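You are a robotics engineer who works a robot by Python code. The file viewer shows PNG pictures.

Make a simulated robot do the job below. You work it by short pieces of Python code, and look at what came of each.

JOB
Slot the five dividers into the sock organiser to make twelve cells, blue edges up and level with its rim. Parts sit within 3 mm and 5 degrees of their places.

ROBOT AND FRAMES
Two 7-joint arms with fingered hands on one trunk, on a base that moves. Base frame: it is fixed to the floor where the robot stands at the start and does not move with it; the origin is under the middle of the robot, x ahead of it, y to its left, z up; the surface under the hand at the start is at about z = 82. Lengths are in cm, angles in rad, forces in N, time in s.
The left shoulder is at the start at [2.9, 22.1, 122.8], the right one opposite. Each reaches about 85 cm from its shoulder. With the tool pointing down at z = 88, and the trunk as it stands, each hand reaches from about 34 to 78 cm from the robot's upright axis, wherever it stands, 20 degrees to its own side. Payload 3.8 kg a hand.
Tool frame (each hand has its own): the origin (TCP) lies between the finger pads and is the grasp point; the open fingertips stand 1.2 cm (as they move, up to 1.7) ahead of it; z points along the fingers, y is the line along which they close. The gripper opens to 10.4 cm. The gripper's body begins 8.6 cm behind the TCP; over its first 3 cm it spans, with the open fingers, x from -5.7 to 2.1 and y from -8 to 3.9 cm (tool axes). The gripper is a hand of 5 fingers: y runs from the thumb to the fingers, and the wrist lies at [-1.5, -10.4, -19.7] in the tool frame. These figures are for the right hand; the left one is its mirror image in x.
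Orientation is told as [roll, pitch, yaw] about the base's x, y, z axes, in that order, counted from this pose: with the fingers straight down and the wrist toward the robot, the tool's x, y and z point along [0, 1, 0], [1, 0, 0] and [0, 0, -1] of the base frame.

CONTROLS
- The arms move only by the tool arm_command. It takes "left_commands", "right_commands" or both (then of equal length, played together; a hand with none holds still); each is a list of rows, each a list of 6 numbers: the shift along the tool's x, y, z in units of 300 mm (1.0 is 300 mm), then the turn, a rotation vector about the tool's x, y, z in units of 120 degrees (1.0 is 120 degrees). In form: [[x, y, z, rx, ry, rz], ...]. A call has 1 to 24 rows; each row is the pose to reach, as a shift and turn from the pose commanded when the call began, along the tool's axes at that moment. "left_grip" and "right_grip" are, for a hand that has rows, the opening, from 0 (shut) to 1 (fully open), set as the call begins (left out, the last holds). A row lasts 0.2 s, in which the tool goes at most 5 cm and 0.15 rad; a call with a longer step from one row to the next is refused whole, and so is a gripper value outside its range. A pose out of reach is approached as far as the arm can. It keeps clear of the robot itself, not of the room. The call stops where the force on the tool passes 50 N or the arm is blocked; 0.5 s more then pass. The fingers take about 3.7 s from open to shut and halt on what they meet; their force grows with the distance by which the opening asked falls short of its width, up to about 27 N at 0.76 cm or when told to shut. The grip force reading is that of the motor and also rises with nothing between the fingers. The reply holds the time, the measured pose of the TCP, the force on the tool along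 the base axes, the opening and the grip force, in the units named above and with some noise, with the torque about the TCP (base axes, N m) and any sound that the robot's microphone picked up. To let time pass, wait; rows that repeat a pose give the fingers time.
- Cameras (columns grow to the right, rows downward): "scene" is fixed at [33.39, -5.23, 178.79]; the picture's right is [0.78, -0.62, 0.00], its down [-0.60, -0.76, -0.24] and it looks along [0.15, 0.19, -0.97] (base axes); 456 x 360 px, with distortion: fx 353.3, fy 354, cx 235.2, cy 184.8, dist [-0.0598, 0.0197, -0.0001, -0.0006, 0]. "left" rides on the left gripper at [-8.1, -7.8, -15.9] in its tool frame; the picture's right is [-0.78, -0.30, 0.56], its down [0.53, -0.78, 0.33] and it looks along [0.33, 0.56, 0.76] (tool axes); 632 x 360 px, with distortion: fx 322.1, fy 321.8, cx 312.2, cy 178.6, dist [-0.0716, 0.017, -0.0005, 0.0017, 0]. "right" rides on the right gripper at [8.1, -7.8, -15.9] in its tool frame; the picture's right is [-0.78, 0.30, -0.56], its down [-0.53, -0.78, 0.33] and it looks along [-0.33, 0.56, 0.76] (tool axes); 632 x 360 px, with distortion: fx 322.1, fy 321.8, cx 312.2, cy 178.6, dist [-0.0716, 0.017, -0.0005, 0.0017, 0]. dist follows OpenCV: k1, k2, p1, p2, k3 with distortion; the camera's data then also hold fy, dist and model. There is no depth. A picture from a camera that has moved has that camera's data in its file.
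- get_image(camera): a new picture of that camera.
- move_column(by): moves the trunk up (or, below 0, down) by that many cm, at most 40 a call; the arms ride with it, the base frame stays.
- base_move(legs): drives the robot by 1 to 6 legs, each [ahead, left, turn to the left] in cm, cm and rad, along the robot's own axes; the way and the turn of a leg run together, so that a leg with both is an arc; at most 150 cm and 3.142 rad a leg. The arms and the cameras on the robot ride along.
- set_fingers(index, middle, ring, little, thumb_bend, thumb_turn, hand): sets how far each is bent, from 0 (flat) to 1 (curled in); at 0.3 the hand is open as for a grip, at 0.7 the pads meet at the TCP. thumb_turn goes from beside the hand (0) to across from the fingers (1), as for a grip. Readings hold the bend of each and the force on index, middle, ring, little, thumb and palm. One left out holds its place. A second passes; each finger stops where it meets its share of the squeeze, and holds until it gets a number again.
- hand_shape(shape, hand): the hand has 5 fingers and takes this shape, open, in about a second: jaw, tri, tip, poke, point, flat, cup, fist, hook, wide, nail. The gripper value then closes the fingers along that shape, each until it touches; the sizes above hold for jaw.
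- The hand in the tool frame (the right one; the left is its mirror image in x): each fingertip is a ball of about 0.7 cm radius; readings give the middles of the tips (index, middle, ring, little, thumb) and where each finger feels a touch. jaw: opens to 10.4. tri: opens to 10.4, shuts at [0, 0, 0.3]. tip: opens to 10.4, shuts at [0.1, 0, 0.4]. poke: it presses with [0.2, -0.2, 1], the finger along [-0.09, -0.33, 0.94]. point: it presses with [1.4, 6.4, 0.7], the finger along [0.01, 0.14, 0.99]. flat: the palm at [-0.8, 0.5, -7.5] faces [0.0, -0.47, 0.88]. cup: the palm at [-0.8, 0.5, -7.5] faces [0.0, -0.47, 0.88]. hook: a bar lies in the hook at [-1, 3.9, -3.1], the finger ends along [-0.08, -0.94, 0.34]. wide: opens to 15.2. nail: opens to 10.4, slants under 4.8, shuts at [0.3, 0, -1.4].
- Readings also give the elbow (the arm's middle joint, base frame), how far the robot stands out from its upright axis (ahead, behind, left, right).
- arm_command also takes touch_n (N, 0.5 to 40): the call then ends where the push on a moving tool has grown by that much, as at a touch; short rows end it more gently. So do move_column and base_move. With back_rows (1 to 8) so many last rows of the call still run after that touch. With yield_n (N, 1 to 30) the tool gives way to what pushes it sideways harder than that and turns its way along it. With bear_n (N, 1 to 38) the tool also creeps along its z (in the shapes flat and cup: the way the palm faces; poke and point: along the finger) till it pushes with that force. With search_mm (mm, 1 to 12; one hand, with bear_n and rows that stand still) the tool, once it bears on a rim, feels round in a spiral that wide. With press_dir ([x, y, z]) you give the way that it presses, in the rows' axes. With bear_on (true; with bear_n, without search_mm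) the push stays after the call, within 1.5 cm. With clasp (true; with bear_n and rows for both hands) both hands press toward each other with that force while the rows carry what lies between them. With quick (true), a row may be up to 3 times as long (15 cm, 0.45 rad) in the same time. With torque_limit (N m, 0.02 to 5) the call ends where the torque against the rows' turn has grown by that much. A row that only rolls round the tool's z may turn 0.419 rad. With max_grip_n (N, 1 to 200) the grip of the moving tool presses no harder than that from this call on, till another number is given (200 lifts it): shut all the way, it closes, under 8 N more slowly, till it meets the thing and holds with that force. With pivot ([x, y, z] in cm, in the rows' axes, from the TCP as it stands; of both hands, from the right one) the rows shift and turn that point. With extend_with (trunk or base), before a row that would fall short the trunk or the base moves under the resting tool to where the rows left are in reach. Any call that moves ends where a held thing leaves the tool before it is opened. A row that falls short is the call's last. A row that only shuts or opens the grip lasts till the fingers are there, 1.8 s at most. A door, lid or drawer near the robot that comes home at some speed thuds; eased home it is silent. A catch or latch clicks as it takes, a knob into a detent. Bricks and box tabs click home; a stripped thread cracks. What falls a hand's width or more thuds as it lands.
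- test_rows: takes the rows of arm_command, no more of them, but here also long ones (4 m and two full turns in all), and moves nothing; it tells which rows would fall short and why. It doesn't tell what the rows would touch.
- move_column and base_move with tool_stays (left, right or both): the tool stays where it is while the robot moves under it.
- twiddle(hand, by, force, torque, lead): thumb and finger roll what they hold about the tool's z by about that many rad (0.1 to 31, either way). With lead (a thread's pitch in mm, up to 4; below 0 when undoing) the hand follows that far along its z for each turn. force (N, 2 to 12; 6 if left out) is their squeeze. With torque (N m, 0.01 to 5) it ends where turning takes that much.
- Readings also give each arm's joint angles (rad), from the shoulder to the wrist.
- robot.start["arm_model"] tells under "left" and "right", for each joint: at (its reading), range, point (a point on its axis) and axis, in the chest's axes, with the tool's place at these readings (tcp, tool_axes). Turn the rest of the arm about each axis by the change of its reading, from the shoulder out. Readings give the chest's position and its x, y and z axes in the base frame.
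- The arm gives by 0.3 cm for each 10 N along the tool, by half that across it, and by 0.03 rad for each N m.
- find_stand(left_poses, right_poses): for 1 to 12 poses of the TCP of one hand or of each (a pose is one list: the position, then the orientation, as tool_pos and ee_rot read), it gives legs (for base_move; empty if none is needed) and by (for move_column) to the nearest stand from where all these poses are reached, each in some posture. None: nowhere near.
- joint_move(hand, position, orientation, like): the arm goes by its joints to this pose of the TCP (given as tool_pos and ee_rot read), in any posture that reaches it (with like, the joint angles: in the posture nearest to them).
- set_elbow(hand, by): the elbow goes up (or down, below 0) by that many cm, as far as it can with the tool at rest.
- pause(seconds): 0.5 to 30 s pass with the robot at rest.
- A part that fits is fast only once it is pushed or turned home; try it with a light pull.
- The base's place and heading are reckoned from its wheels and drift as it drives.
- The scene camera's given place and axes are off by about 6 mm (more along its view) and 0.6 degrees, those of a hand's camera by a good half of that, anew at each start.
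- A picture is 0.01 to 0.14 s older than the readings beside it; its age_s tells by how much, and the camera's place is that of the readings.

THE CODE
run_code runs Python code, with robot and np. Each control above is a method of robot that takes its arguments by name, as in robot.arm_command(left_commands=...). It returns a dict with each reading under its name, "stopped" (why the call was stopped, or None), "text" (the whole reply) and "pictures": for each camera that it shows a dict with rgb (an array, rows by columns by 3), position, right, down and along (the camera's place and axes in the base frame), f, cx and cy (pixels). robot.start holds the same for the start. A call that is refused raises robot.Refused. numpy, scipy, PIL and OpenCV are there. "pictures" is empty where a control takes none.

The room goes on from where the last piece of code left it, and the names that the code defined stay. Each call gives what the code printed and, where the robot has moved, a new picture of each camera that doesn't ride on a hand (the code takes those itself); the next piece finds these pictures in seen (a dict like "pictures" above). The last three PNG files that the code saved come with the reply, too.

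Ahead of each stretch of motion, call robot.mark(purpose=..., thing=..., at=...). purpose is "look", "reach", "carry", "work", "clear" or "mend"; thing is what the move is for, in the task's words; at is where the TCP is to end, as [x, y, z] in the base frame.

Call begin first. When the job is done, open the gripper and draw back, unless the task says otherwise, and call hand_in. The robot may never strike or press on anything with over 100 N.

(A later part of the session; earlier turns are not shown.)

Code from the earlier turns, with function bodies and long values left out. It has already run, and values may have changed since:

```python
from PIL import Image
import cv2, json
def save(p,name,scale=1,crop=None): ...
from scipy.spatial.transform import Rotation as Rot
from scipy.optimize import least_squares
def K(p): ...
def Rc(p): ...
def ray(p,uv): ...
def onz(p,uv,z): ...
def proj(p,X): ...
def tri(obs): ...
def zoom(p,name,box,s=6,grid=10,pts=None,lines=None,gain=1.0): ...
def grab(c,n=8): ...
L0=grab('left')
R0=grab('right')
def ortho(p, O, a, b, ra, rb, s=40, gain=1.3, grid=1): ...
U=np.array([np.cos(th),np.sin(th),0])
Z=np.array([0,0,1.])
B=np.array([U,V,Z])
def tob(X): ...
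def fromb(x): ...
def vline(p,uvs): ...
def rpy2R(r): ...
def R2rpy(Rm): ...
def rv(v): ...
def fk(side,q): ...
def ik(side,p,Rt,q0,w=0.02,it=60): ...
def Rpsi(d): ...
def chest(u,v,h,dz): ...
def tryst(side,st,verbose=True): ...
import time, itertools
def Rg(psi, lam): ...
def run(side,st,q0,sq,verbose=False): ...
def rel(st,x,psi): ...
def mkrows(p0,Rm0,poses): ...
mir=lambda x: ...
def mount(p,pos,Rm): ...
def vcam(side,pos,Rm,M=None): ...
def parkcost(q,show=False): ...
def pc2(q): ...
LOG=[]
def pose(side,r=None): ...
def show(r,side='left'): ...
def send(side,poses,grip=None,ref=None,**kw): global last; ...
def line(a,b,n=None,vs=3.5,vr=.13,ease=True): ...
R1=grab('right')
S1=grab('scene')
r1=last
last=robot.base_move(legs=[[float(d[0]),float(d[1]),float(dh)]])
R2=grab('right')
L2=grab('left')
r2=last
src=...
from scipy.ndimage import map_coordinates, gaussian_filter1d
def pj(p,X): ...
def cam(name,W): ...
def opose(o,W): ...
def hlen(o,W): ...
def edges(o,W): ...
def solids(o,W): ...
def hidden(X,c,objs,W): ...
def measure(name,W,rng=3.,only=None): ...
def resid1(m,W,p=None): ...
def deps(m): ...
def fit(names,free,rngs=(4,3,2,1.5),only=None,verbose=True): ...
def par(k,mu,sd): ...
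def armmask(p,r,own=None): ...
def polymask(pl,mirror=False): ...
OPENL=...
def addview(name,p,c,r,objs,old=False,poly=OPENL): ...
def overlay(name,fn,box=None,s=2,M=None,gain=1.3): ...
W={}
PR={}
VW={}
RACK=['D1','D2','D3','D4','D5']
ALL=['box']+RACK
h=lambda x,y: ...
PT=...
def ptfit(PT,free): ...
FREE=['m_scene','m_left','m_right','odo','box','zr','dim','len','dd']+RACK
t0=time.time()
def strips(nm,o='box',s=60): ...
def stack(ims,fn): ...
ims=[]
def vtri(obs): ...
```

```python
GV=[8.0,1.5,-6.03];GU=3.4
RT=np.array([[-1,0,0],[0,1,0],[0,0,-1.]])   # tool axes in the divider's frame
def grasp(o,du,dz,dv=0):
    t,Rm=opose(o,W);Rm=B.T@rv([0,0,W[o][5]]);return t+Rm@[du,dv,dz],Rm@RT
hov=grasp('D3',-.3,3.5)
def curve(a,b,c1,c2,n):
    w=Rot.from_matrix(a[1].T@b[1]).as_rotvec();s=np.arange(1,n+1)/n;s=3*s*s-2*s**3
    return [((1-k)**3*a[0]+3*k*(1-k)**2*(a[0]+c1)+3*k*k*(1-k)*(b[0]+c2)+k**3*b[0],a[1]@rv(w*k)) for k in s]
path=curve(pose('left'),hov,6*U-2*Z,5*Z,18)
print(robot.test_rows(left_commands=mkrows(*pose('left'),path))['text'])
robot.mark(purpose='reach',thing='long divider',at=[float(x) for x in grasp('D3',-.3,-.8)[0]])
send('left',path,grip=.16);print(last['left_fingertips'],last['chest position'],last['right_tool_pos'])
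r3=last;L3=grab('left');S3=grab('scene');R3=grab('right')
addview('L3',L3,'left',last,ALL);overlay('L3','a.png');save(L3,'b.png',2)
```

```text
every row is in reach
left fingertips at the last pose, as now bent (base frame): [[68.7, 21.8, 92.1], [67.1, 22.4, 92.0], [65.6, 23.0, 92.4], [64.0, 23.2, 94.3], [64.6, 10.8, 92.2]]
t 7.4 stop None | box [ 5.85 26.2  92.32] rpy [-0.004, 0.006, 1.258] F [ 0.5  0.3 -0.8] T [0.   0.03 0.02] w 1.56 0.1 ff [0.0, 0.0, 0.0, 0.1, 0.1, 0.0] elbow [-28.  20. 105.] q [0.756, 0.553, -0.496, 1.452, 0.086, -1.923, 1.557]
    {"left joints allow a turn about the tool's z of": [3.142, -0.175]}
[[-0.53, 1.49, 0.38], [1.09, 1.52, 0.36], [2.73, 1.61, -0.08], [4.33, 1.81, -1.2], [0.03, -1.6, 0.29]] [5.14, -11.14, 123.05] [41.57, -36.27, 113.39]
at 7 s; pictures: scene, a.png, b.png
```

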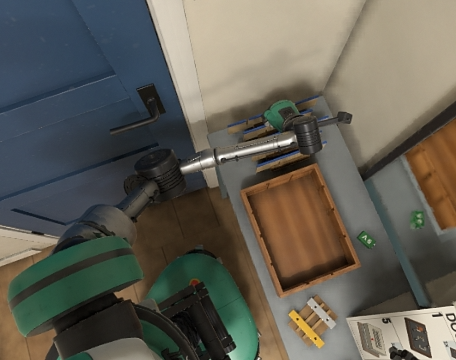

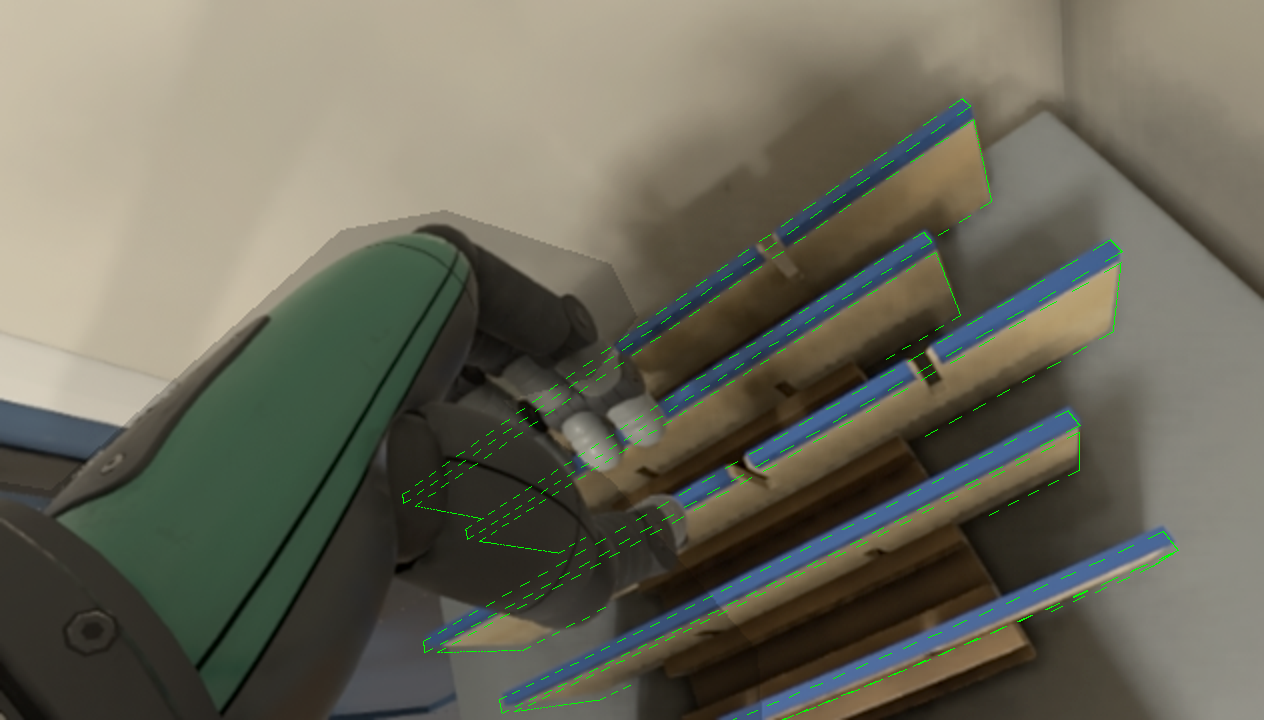

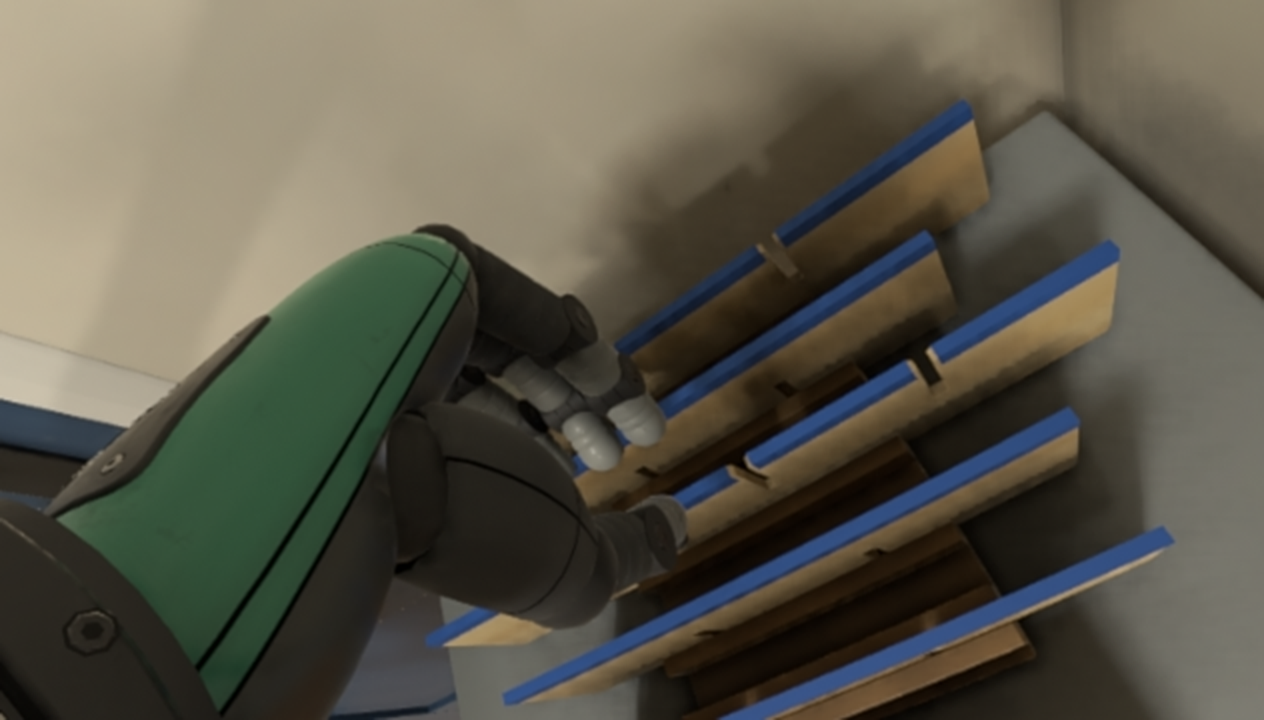

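```python
SHUTL=[(-10,240),(25,245),(170,115),(222,105),(302,147),(338,205),(332,228),(348,250),(348,282),(310,302),(292,320),(255,316),(200,295),(125,365),(-10,365)]
addview('L3',L3,'left',r3,ALL,poly=SHUTL)
M=fit(list(VW),FREE+['n_'+n for n in VW],(4,3,2,1.5,1.2),verbose=2)
overlay('L3','a.png',(190,30,632,360),3)
ms=[mount(VW[n]['p'],*pose('left',VW[n]['r'])) for n in ['L0','L2','L3']]
for m in ms: print(m[0],m[1].ravel())
u_,_,vt=np.linalg.svd(np.mean([m[1] for m in ms],0));ML=(np.array([-8.1,-7.8,-15.9]),u_@vt)
def tcp(p=None):
    p=p or robot.get_image(camera='left')['pictures']['left']
    u_,_,vt=np.linalg.svd(Rc(p));Rm=(u_@vt).T@ML[1];return p['position']-Rm@ML[0],Rm
t,Rm=tcp(L3);print(tob(t),R2rpy(Rm),'aim',tob(hov[0]),R2rpy(hov[1]),'prev',tob(tcp(L2)[0]))
zoom(L3,'b.png',(230,130,400,330),6,pts=pj(cam('L3',W),np.array(r3['left_fingertips'])@Rm.T+t),gain=1.5)
save(R3,'c.png',2)
```

```text
m_scene [ 0.2483 -0.3107 -1.7454 -0.0017 -0.006  -0.0103] +- [0.269 0.249 0.234 0.002 0.003 0.002]
m_left [-0.1394  0.0667  0.3992 -0.0098  0.0025  0.0046] +- [0.117 0.098 0.151 0.002 0.002 0.002]
m_right [ 0.2539 -0.0809  0.2799  0.0013 -0.0011  0.0001] +- [0.15  0.121 0.147 0.002 0.002 0.002]
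odo [-0.0296 -0.0172  0.0046] +- [0.06  0.073 0.001]
box [0.3839 0.0345 0.0074] +- [0.075 0.062 0.002]
zr [89.0709] +- [0.186]
dim [11.1002 14.6347 10.0013 13.5274  5.9716  6.7702] +- [0.017 0.022 0.016 0.021 0.064 0.07 ]
len [27.628  20.6477] +- [0.046 0.035]
dd [5.9968 0.4476 0.6909] +- [0.034 0.007 0.014]
D1 [ 6.1737 19.482  88.9209  0.0001  0.0019  0.0055] +- [0.061 0.058 0.188 0.003 0.002 0.002]
D2 [ 6.1655 22.8979 88.9121 -0.0011  0.0007  0.0052] +- [0.06  0.059 0.189 0.003 0.002 0.002]
D3 [ 6.1641 26.3027 88.9093 -0.0005  0.0026  0.0053] +- [0.061 0.061 0.191 0.003 0.002 0.002]
D4 [ 6.1301 29.6979 88.9216 -0.0013  0.0016  0.0045] +- [0.06  0.064 0.193 0.005 0.003 0.002]
D5 [ 6.1335 33.1052 88.8914  0.0015  0.0035  0.0057] +- [0.062 0.068 0.194 0.005 0.003 0.002]
n_L0 [-0.0047  0.0252  0.0153 -0.0012 -0.0008  0.0014] +- [0.038 0.038 0.036 0.001 0.001 0.001]
n_R0 [ 0.0039  0.0239  0.0229 -0.0008  0.0003 -0.0003] +- [0.037 0.037 0.037 0.001 0.001 0.001]
n_R1 [ 0.0145 -0.0132 -0.0014  0.0008  0.0005 -0.0006] +- [0.036 0.037 0.036 0.001 0.001 0.001]
n_R2 [-0.0138 -0.0121 -0.0165  0.0001 -0.0009  0.0009] +- [0.037 0.037 0.036 0.001 0.001 0.001]
n_L2 [ 0.0142 -0.0161  0.0075  0.0011  0.0006  0.0001] +- [0.037 0.038 0.034 0.001 0.001 0.001]
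n_L3 [-0.0119 -0.008  -0.0156 -0.0005  0.0003 -0.0012] +- [0.038 0.039 0.037 0.001 0.001 0.001]
{'S1': 0.11, 'L0': 0.08, 'R0': 0.1, 'R1': 0.11, 'R2': 0.12, 'L2': 0.11, 'L3': 0.07}
[ -8.089  -7.606 -16.008] [-0.777 -0.297  0.555  0.535 -0.776  0.334  0.332  0.556  0.762]
[ -8.093  -7.74  -15.85 ] [-0.776 -0.297  0.557  0.535 -0.777  0.332  0.333  0.556  0.762]
[ -8.183  -7.718 -16.011] [-0.775 -0.295  0.558  0.535 -0.777  0.332  0.335  0.557  0.76 ]
[ 5.895 26.292 92.454] [-0.002  0.005  1.259] aim [ 5.928 26.155 92.558] [0.    0.    1.263] prev [ -9.284  17.97  109.947]
at 7 s; pictures: a.png, b.png, c.png
```

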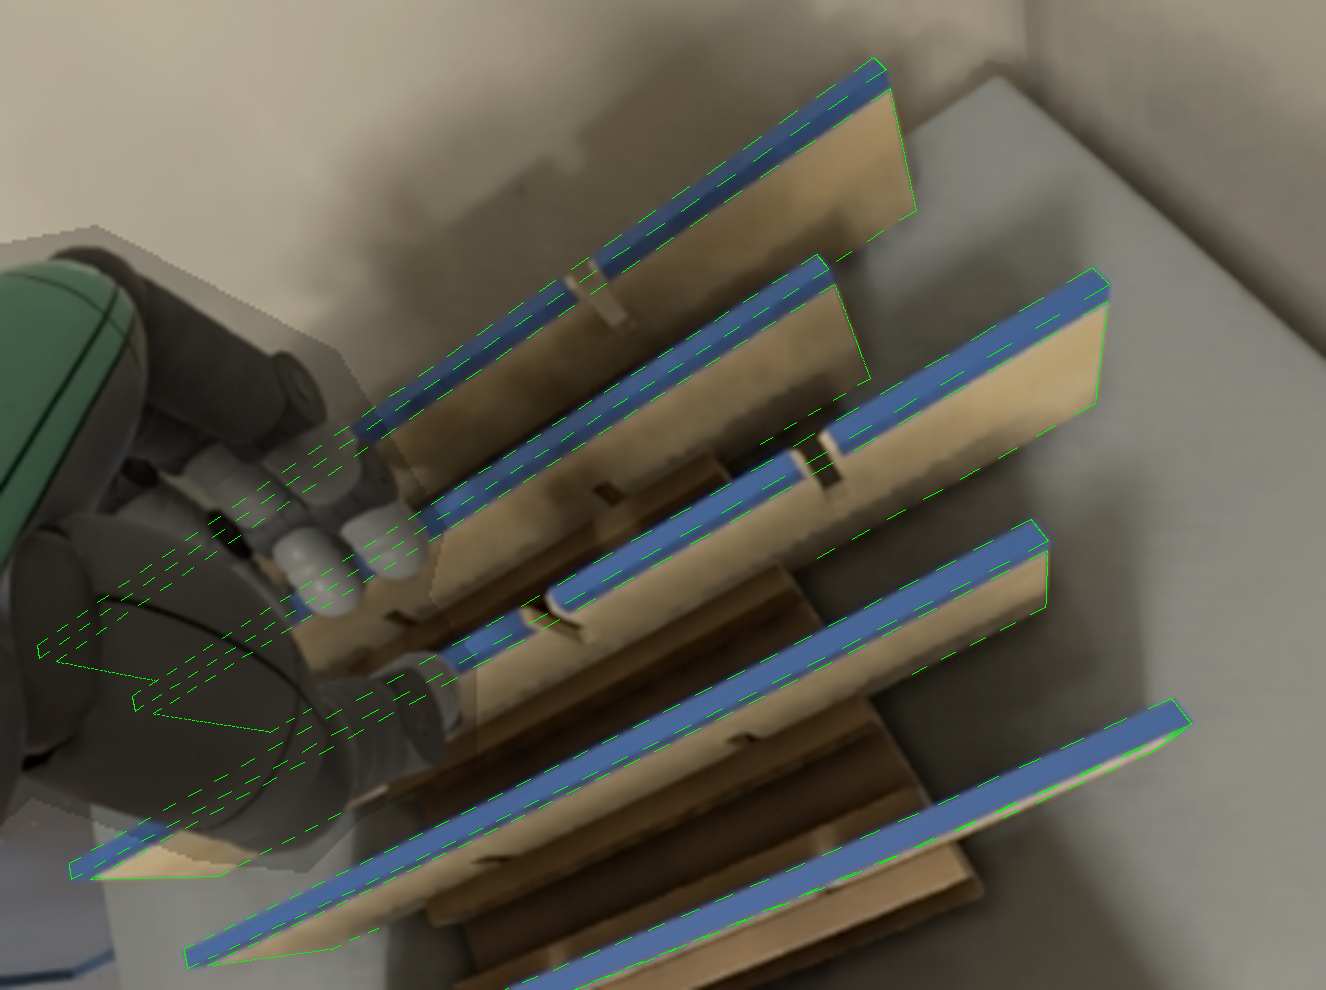

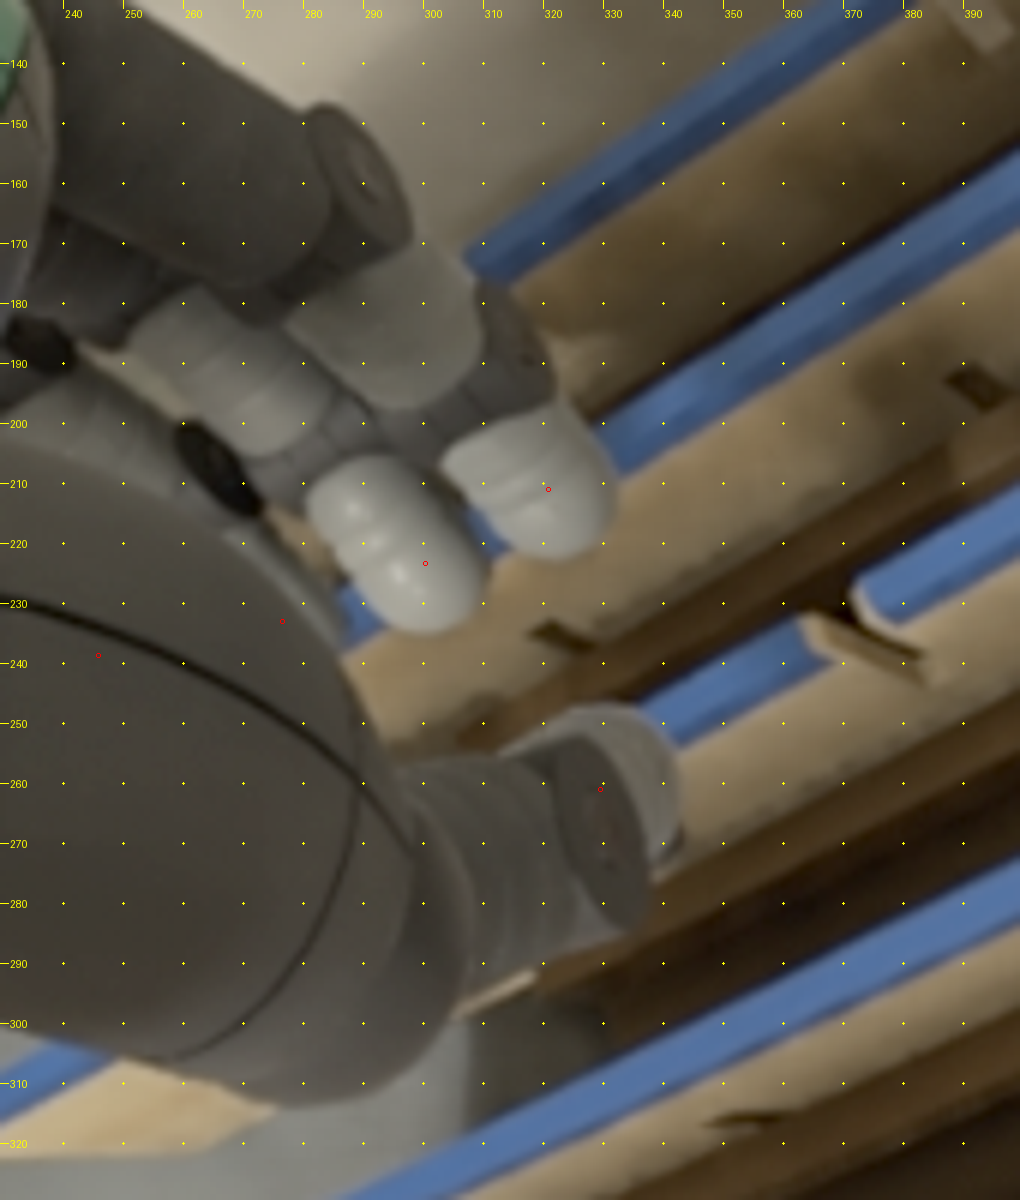

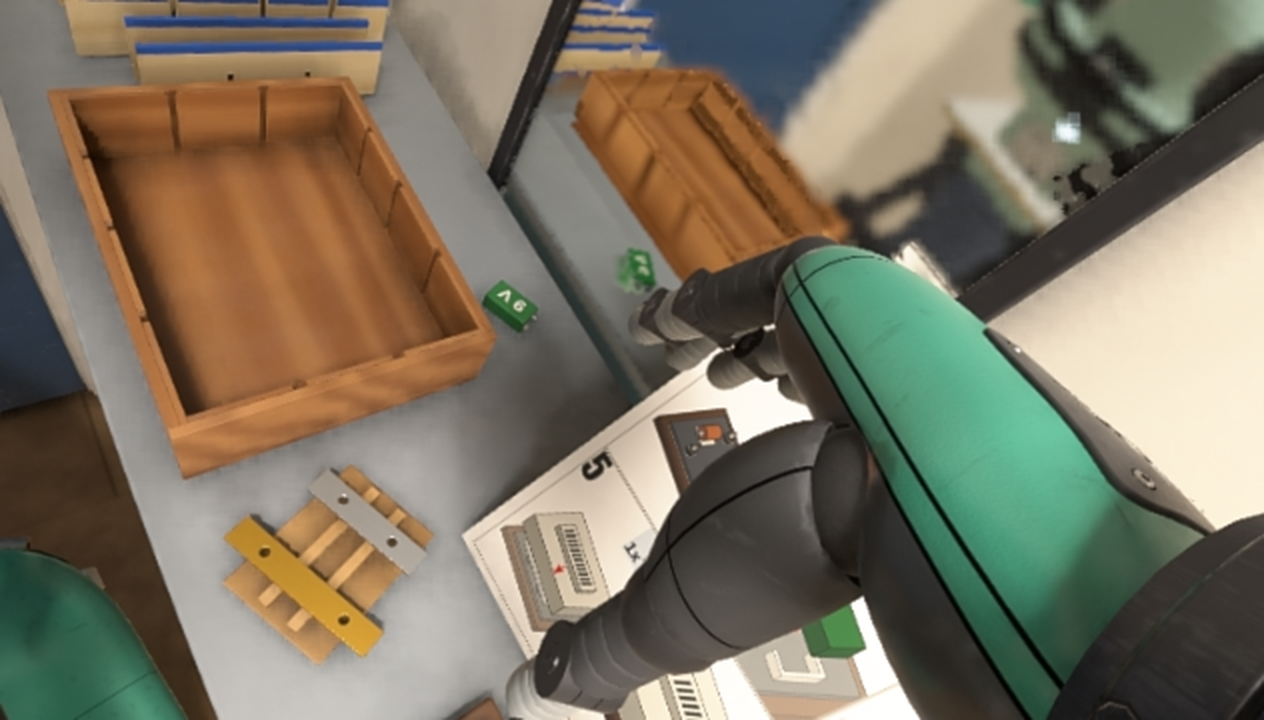

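```python
g=grasp('D3',-.3,-.85)
cur=tcp()
send('left',line(cur,g,5),grip=.125,ref=cur,touch_n=3)
print(tob(tcp()[0]),R2rpy(tcp()[1]),tob(g[0]))
if not last['stopped']:
    r4=last;L4=grab('left');addview('L4',L4,'left',last,ALL,poly=SHUTL)
    M=fit(list(VW),FREE+['n_'+n for n in VW],(3,2,1.5,1.2))
    print(W['n_L4'],W['n_L3'])
save(robot.get_image(camera='left')['pictures']['left'],'a.png',2)
```

```text
t 9.7 stop None | box [ 5.895 26.288 88.08 ] rpy [0.001, -0.009, 1.265] F [ 0.2 -1.2  0.6] T [0.04 0.05 0.05] w 1.3 0.1 ff [0.0, 1.5, 0.0, 0.0, 0.0, 0.0] elbow [-28.  20. 104.] q [0.723, 0.541, -0.536, 1.381, 0.073, -1.838, 1.614]
    {'left_touch': [None, [0.98, 3.65, -0.73], None, None, None], "left joints allow a turn about the tool's z of": [3.142, -1.047]}
[ 6.024 26.302 88.192] [-0.    -0.008  1.266] [ 5.864 26.301 88.059]
<string>:70: RuntimeWarning: invalid value encountered in cast
m_scene [ 0.2526 -0.3549 -1.7301 -0.0018 -0.0058 -0.0098] +- [0.268 0.246 0.232 0.002 0.003 0.002]
m_left [-0.1708  0.0646  0.4393 -0.0095  0.0029  0.0049] +- [0.114 0.096 0.15  0.002 0.002 0.002]
m_right [ 0.2446 -0.1003  0.2866  0.0012 -0.0009  0.0005] +- [0.15  0.12  0.146 0.001 0.001 0.002]
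odo [-0.0117 -0.0101  0.0044] +- [0.059 0.072 0.001]
box [0.4102 0.0575 0.0067] +- [0.072 0.059 0.002]
zr [89.0723] +- [0.186]
dim [11.1003 14.6356 10.0013 13.5283  5.9714  6.7694] +- [0.016 0.021 0.015 0.02  0.063 0.069]
len [27.6196 20.6485] +- [0.043 0.033]
dd [5.9947 0.4433 0.6926] +- [0.03  0.006 0.012]
D1 [ 6.2158 19.4987 88.9293  0.0004  0.0019  0.0048] +- [0.056 0.053 0.187 0.003 0.002 0.002]
D2 [ 6.1956 22.9152 88.92   -0.0013  0.0004  0.0042] +- [0.054 0.053 0.188 0.002 0.002 0.002]
D3 [ 6.1962 26.3179 88.9199 -0.001   0.0023  0.0047] +- [0.055 0.055 0.189 0.003 0.002 0.002]
D4 [ 6.1449 29.7074 88.9422 -0.0022  0.0002  0.0035] +- [0.054 0.057 0.191 0.005 0.003 0.002]
D5 [ 6.1649 33.1155 88.9037  0.0013  0.0025  0.0048] +- [0.055 0.06  0.192 0.004 0.002 0.002]
{'S1': 0.12, 'L0': 0.09, 'R0': 0.1, 'R1': 0.11, 'R2': 0.12, 'L2': 0.11, 'L3': 0.07, 'L4': 0.09}
[-0.016  0.014  0.044 -0.001 -0.001  0.   ] [ 0.005 -0.018 -0.056 -0.     0.001 -0.001]
at 10 s; pictures: scene, a.png
```

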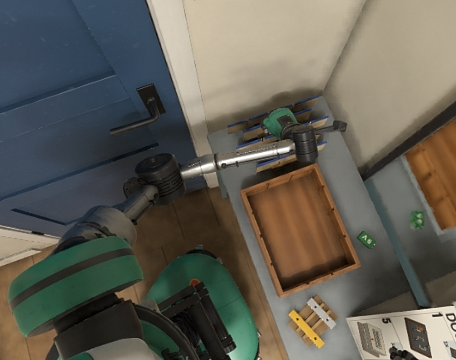

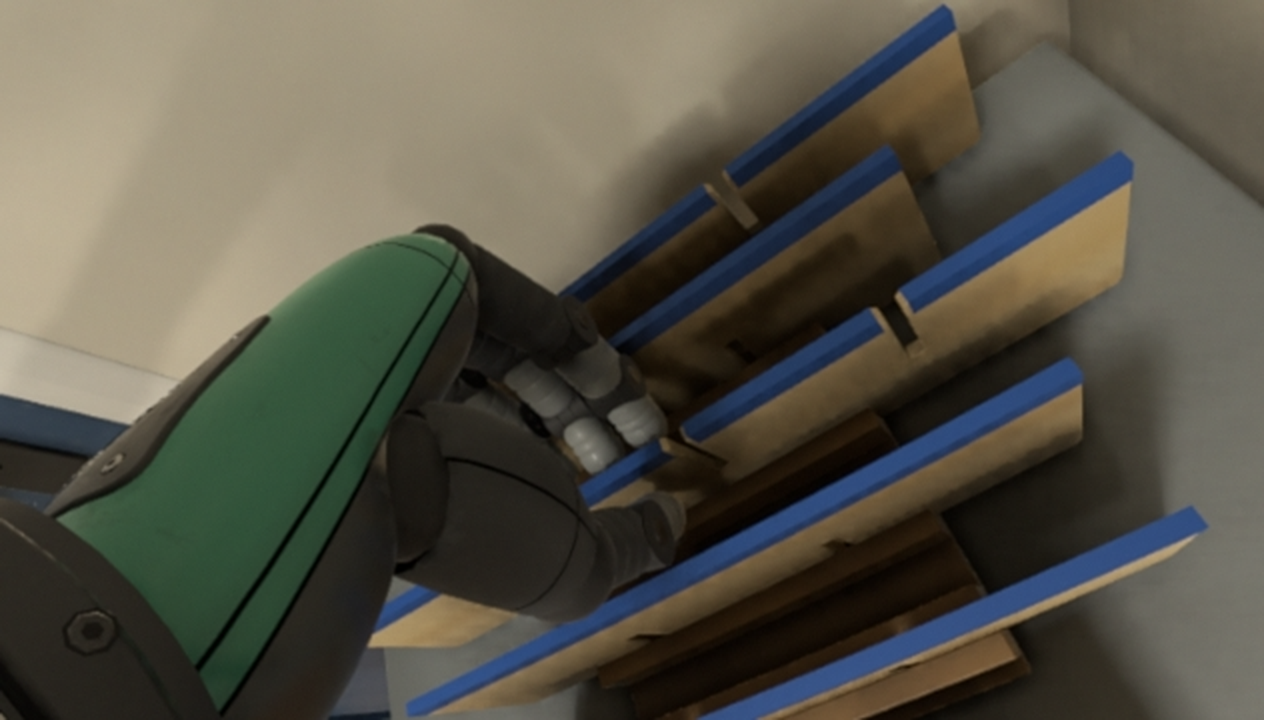

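```python
def gripto(g,n=1,**kw):
    global last
    last=robot.arm_command(left_commands=[[0]*6]*n,left_grip=g,**kw);LOG.append(last);show(last);print(last['left_fingertips'])
gripto(0.0)
r5=last;L5=grab('left');save(L5,'a.png',2)
t,Rm=tcp(L5);print(tob(t),R2rpy(Rm))
par('D3g',W['D3'],[1,1,1,.1,.05,.05]);addview('L5',L5,'left',last,['box','D1','D2','D3g','D4','D5'],poly=SHUTL)
fit(['L5'],['D3g','n_L5'],(4,3,2,1.5),verbose=2);
```

```text
t 11.6 stop None | box [ 5.926 26.256 88.03 ] rpy [0.002, -0.007, 1.262] F [-0.2  1.   0.3] T [ 0.01 -0.02 -0.12] w 0.0 27.0 ff [12.9, 7.6, 4.3, 0.7, 24.4, 0.1] elbow [-28.  20. 104.] q [0.723, 0.539, -0.538, 1.381, 0.073, -1.836, 1.611]
    {'left_mean force': [-0.16, 0.24, 0.29], 'left_touch': [[-0.62, 0.17, 0.41], [1.14, 0.12, 0.32], [2.73, 0.18, 0.12], [4.23, -0.02, -0.8], [-0.01, -0.28, 0.23]], 'right_mean force': [-0.11, 0.12, 0.13], "left joints allow a turn about the tool's z of": [3.142, -1.047]}
[[-0.52, 0.69, 0.34], [1.11, 0.54, 0.43], [2.64, 0.51, 0.12], [4.27, 0.2, -1.35], [-0.02, -0.69, 0.27]]
[ 6.087 26.331 88.089] [ 0.003 -0.008  1.261]
D3g [ 6.4285 26.5141 88.7668 -0.0595  0.0396  0.0217] +- [0.133 0.064 0.115 0.005 0.012 0.005]
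n_L5 [-0.0044  0.0369 -0.0161  0.0017  0.0012  0.0065] +- [0.023 0.02  0.012 0.001 0.001 0.001]
{'L5': 0.27}
at 12 s; pictures: scene, a.png
```

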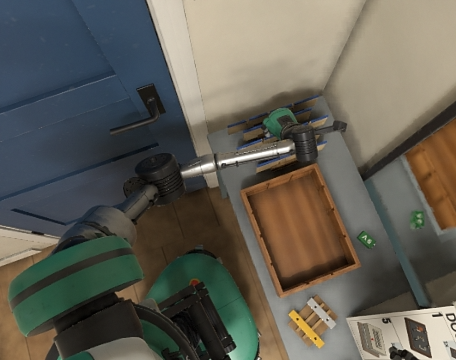

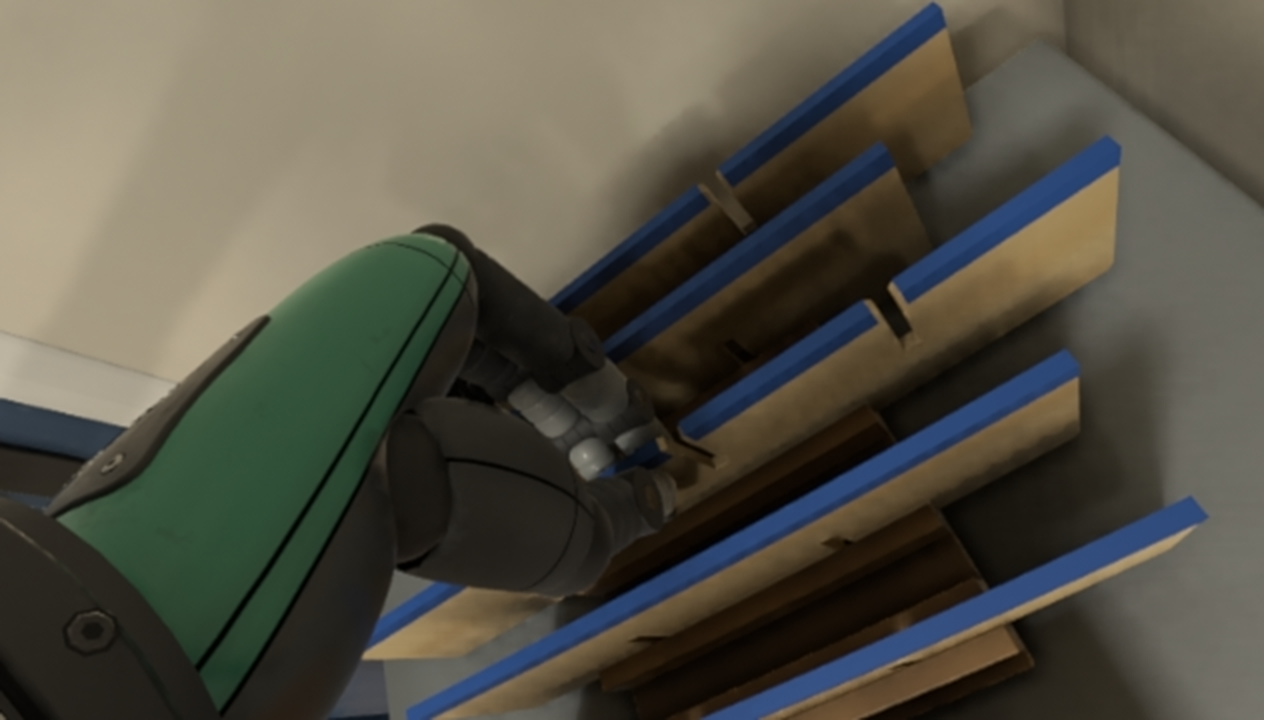

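```python
cur=tcp()
tb,Rb=opose('box',W)
robot.mark(purpose='carry',thing='long divider',at=[float(x) for x in tb+Rb@[-GU,-.3,-.8]])
path=[(cur[0]+Z*z,rv([0,0,a])@cur[1]) for z,a in [(.3,-.025),(.9,-.04),(1.7,-.045),(2.7,-.05),(4,-.05),(5.5,-.05),(7,-.05),(7.8,-.05)]]
send('left',path,ref=cur);print(last['left_fingertips'])
r6=last;L6=grab('left');S6=grab('scene');save(L6,'a.png',2);zoom(S6,'b.png',(200,70,380,200),7,grid=0)
```

```text
t 13.8 stop None | box [ 5.932 26.206 95.81 ] rpy [0.003, -0.001, 1.216] F [-0.2  0.  -1. ] T [-0.02  0.03 -0.01] w 0.0 27.3 ff [16.0, 6.9, 2.1, 0.1, 25.0, 0.1] elbow [-27.  21. 106.] q [0.803, 0.578, -0.494, 1.503, 0.108, -1.979, 1.492]
    {'left_touch': [[-0.67, 0.38, 0.38], [1.0, 0.02, 0.34], [2.61, -0.32, -0.08], None, [0.07, -0.17, 0.31]], "left joints allow a turn about the tool's z of": [3.142, -1.222]}
[[-0.56, 0.66, 0.48], [1.15, 0.58, 0.23], [2.73, 0.18, -0.07], [4.27, 0.2, -1.35], [-0.06, -0.58, 0.12]]
at 14 s; pictures: scene, a.png, b.png
```

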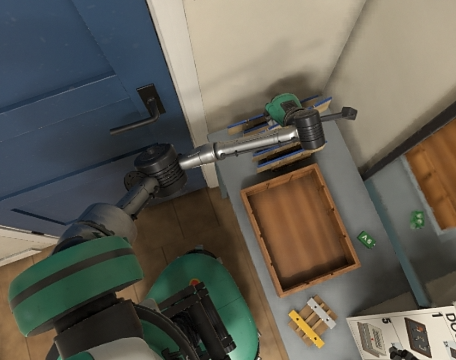

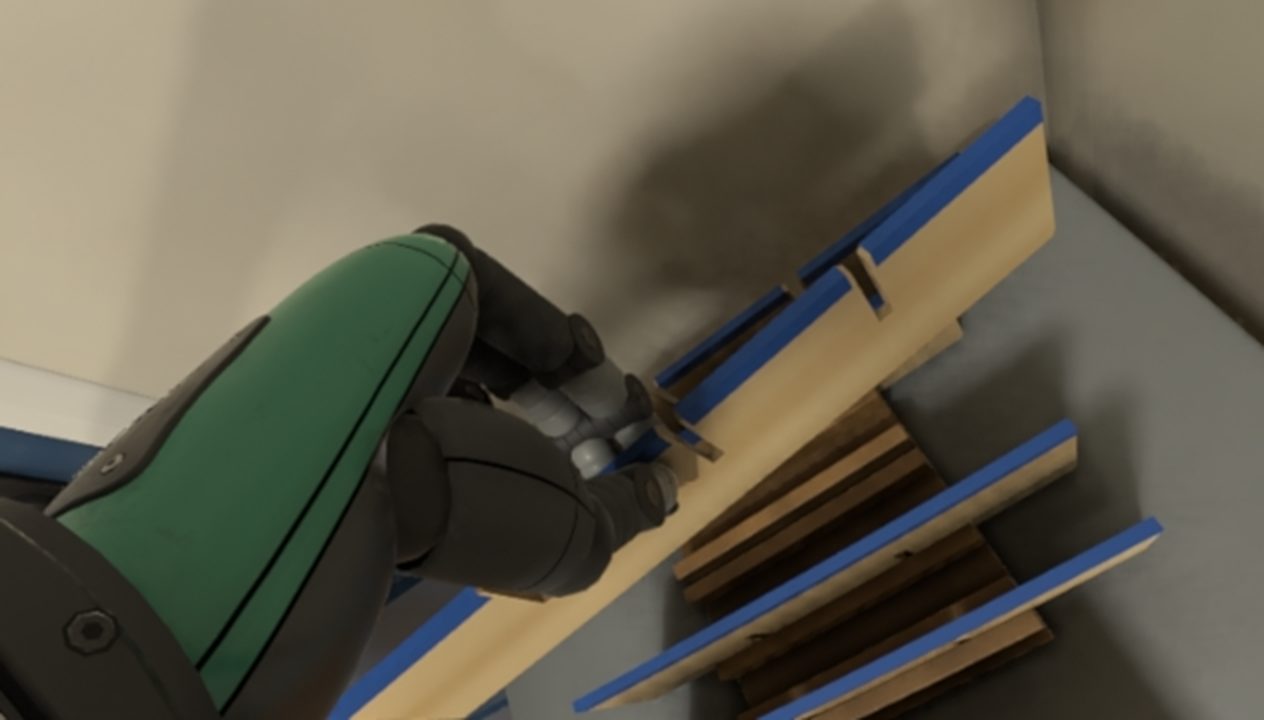

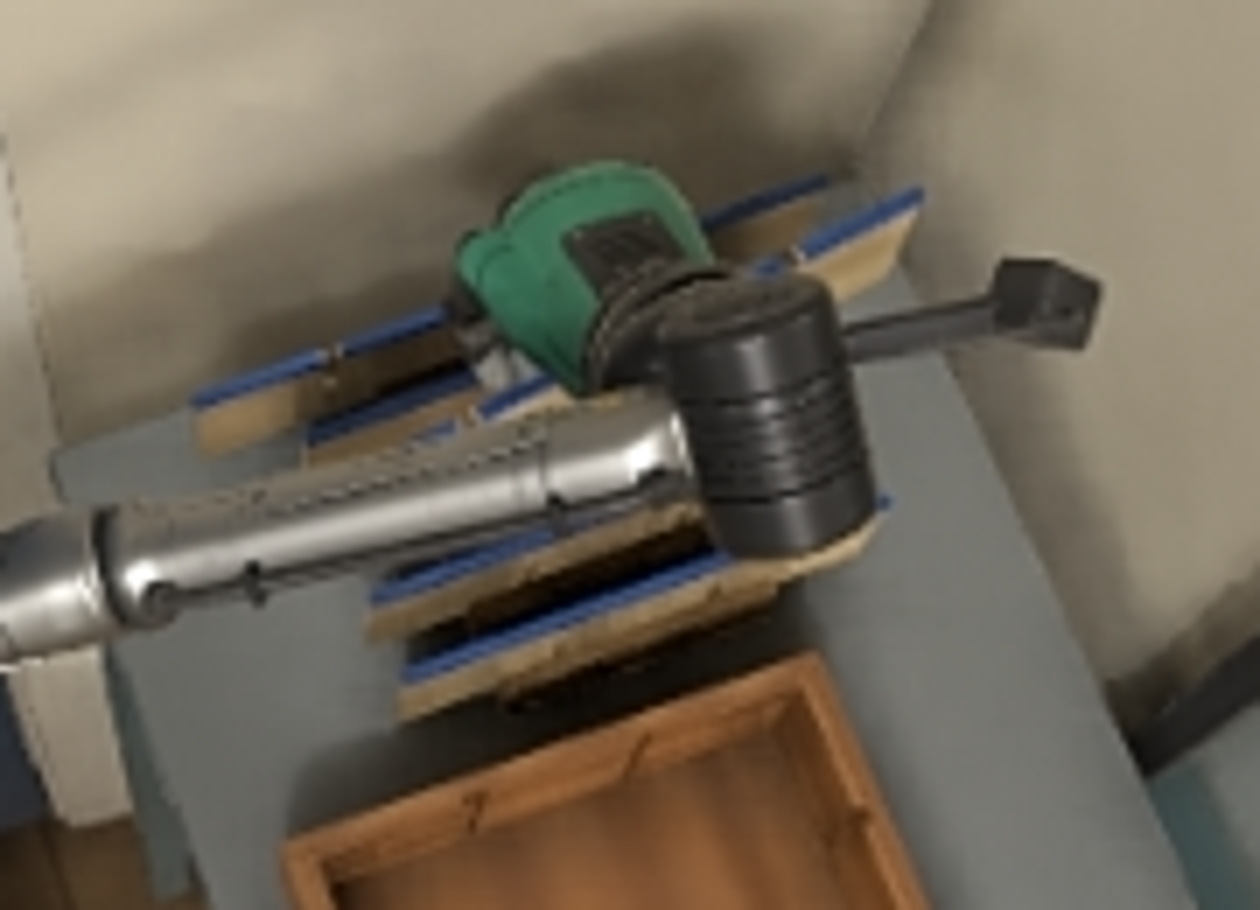

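```python
import warnings;warnings.filterwarnings('ignore')
def pnp(o,obs):
    def f(x):
        W[o]=x.copy();t,Rm=opose(o,W)
        return np.concatenate([pj(cam(nm,W),t+Rm@np.array(X))-uv for nm,X,uv in obs])
    s=least_squares(f,W[o].copy());W[o]=s.x.copy();PR[o]=(s.x.copy(),PR[o][1]);print('pnp',s.x,np.abs(s.fun).max())
l=hlen('D3',W)
par('D3h',W['D3']+[0,0,7.8,0,0,.1],[1,1,1,.2,.1,.1])
HOLDL=[(-10,240),(25,245),(170,115),(222,105),(305,155),(332,195),(328,222),(344,240),(342,264),(310,292),(280,304),(245,300),(205,292),(125,365),(-10,365)]
addview('L6',L6,'left',r6,['D3h'],poly=HOLDL);addview('S6',S6,'scene',r6,['box','D3h'])
pnp('D3h',[('L6',[l,.22,0],h(1028,96)),('L6',[l,-.22,-.69],h(1044,120)),('L6',[l,-.22,-6],h(1055,231)),('L6',[8,-.22,-3],h(885,318)),('L6',[1.5,-.22,-3],h(717,458)),('L6',[-6.45,.22,0],h(472,588)),('S6',[l,0,0],(200+922/7-.5,70+191/7-.5))])
fit(['L6'],['D3h'],(4,3,2,1.5),verbose=2)
def inhand(o,p):
    t,Rm=tcp(p);to,Ro=opose(o,W);G=(Rm.T@(to-t),Rm.T@Ro);print('in hand',G[0],Rot.from_matrix(RT@G[1]).as_euler('xyz'));return G
G=inhand('D3h',L6)
overlay('L6','a.png')
```

```text
pnp [ 6.013 26.26  96.95  -0.033  0.026  0.148] 0.8196326039413862
D3h [ 6.1734 26.4345 96.8957 -0.0689  0.047   0.1562] +- [0.091 0.114 0.171 0.006 0.005 0.003]
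{'L6': 0.05}
in hand [-0.343  0.2   -0.868] [-0.072  0.044  0.195]
at 14 s; pictures: a.png
```

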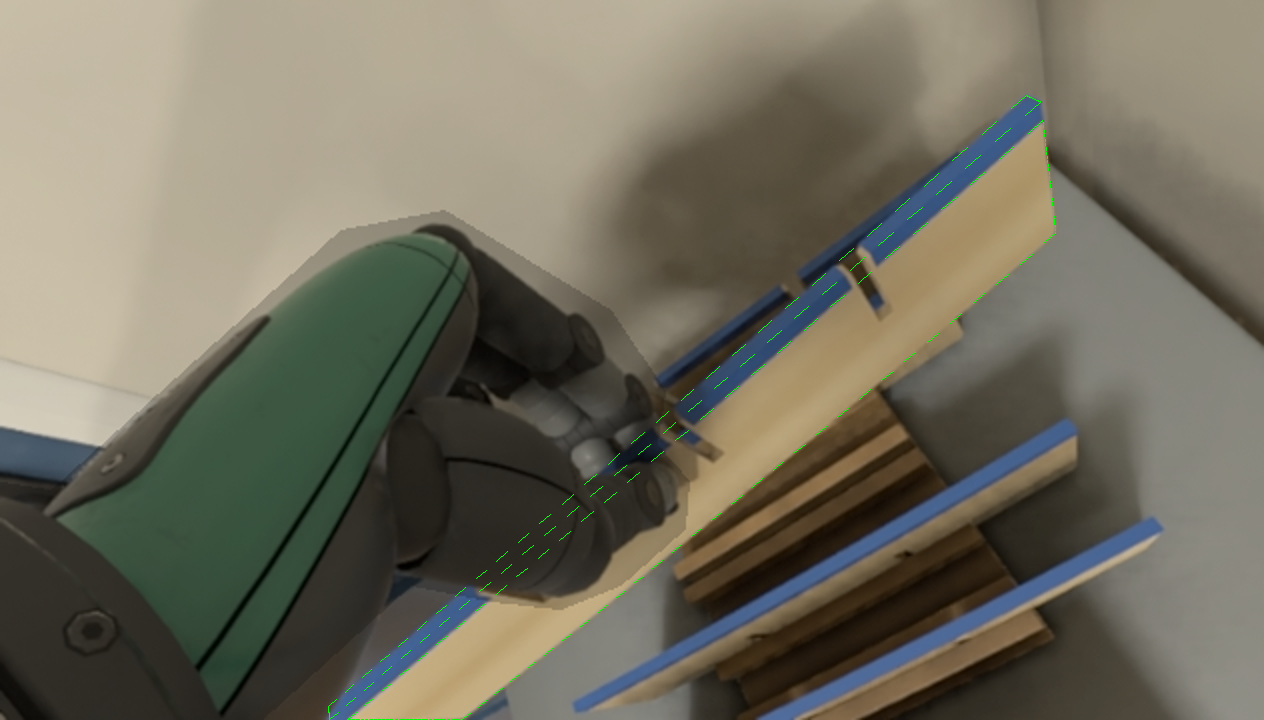

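```python
def slotpose(k,hh,bo='box'):
    # pose of the divider (top middle) when its top is hh above the rim
    tb,Rb=opose(bo,W)
    c,a={'D3':([-GU,0],np.pi/2),'D5':([GU,0],-np.pi/2),0:([0,GV[0]],0),1:([0,GV[1]],0),2:([0,GV[2]],0)}[k]
    return tb+Rb@[c[0],c[1],hh],Rb@rv([0,0,a])
def handfor(P_,G):
    Rm=P_[1]@G[1].T;return P_[0]-Rm@G[0],Rm
cur=tcp();tg=handfor(slotpose('D3',7.3),G)
def spin(a,b,total,s):
    res=Rot.from_matrix((rv([0,0,total])@a[1]).T@b[1]).as_rotvec()
    return rv([0,0,total*s])@a[1]@rv(res*s)
total=R2rpy(tg[1])[2]-R2rpy(cur[1])[2]-2*np.pi;print(total,tob(tg[0]),R2rpy(tg[1]))
def trap(n,k=3):
    v=np.minimum(1,np.minimum(np.arange(1,n+1),np.arange(n,0,-1))/k);return np.cumsum(v)/v.sum()
def cpath(s):
    e=1-(1-s)**3
    return cur[0]+(tg[0]-cur[0])*e+Z*1.8*np.sin(np.pi*s**.5),spin(cur,tg,total,s)
p1=[cpath(s*.5) for s in trap(19)];p2=[cpath(.5+s*.5) for s in trap(19)]
tr=robot.test_rows(left_commands=mkrows(*cur,(p1+p2)[1::2]));print(tr['text'])
if tr['text'].startswith('every'):
    send('left',p1,ref=cur)
    r7=last;L7=grab('left');S7=grab('scene');R7=grab('right');save(L7,'a.png',2);save(R7,'b.png',2)
```

```text
-4.862108740588459 [-2.921 -0.302 95.482] [-0.029 -0.079  2.638]
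every row is in reach
left fingertips at the last pose, as now bent (base frame): [[49.4, -5.1, 94.9], [48.8, -6.7, 94.9], [48.3, -8.3, 95.2], [47.6, -9.7, 96.4], [50.3, -6.2, 95.0]]
t 17.9 stop None | box [-1.82   3.078 96.92 ] rpy [-0.007, -0.042, -1.216] F [-0.3  0.4 -1.1] T [-0.01  0.04  0.01] w 0.0 27.0 ff [16.1, 6.6, 2.6, 0.1, 25.3, 0.1] elbow [-36.  27. 108.] q [0.562, 0.93, -0.518, 2.04, 1.33, -1.223, -0.347]
    {'left_touch': [[-0.71, 0.29, 0.41], [1.0, 0.0, 0.23], [2.73, -0.21, -0.01], None, [-0.01, -0.15, 0.38]], "left joints allow a turn about the tool's z of": [2.967, -2.793]}
at 18 s; pictures: scene, a.png, b.png
```

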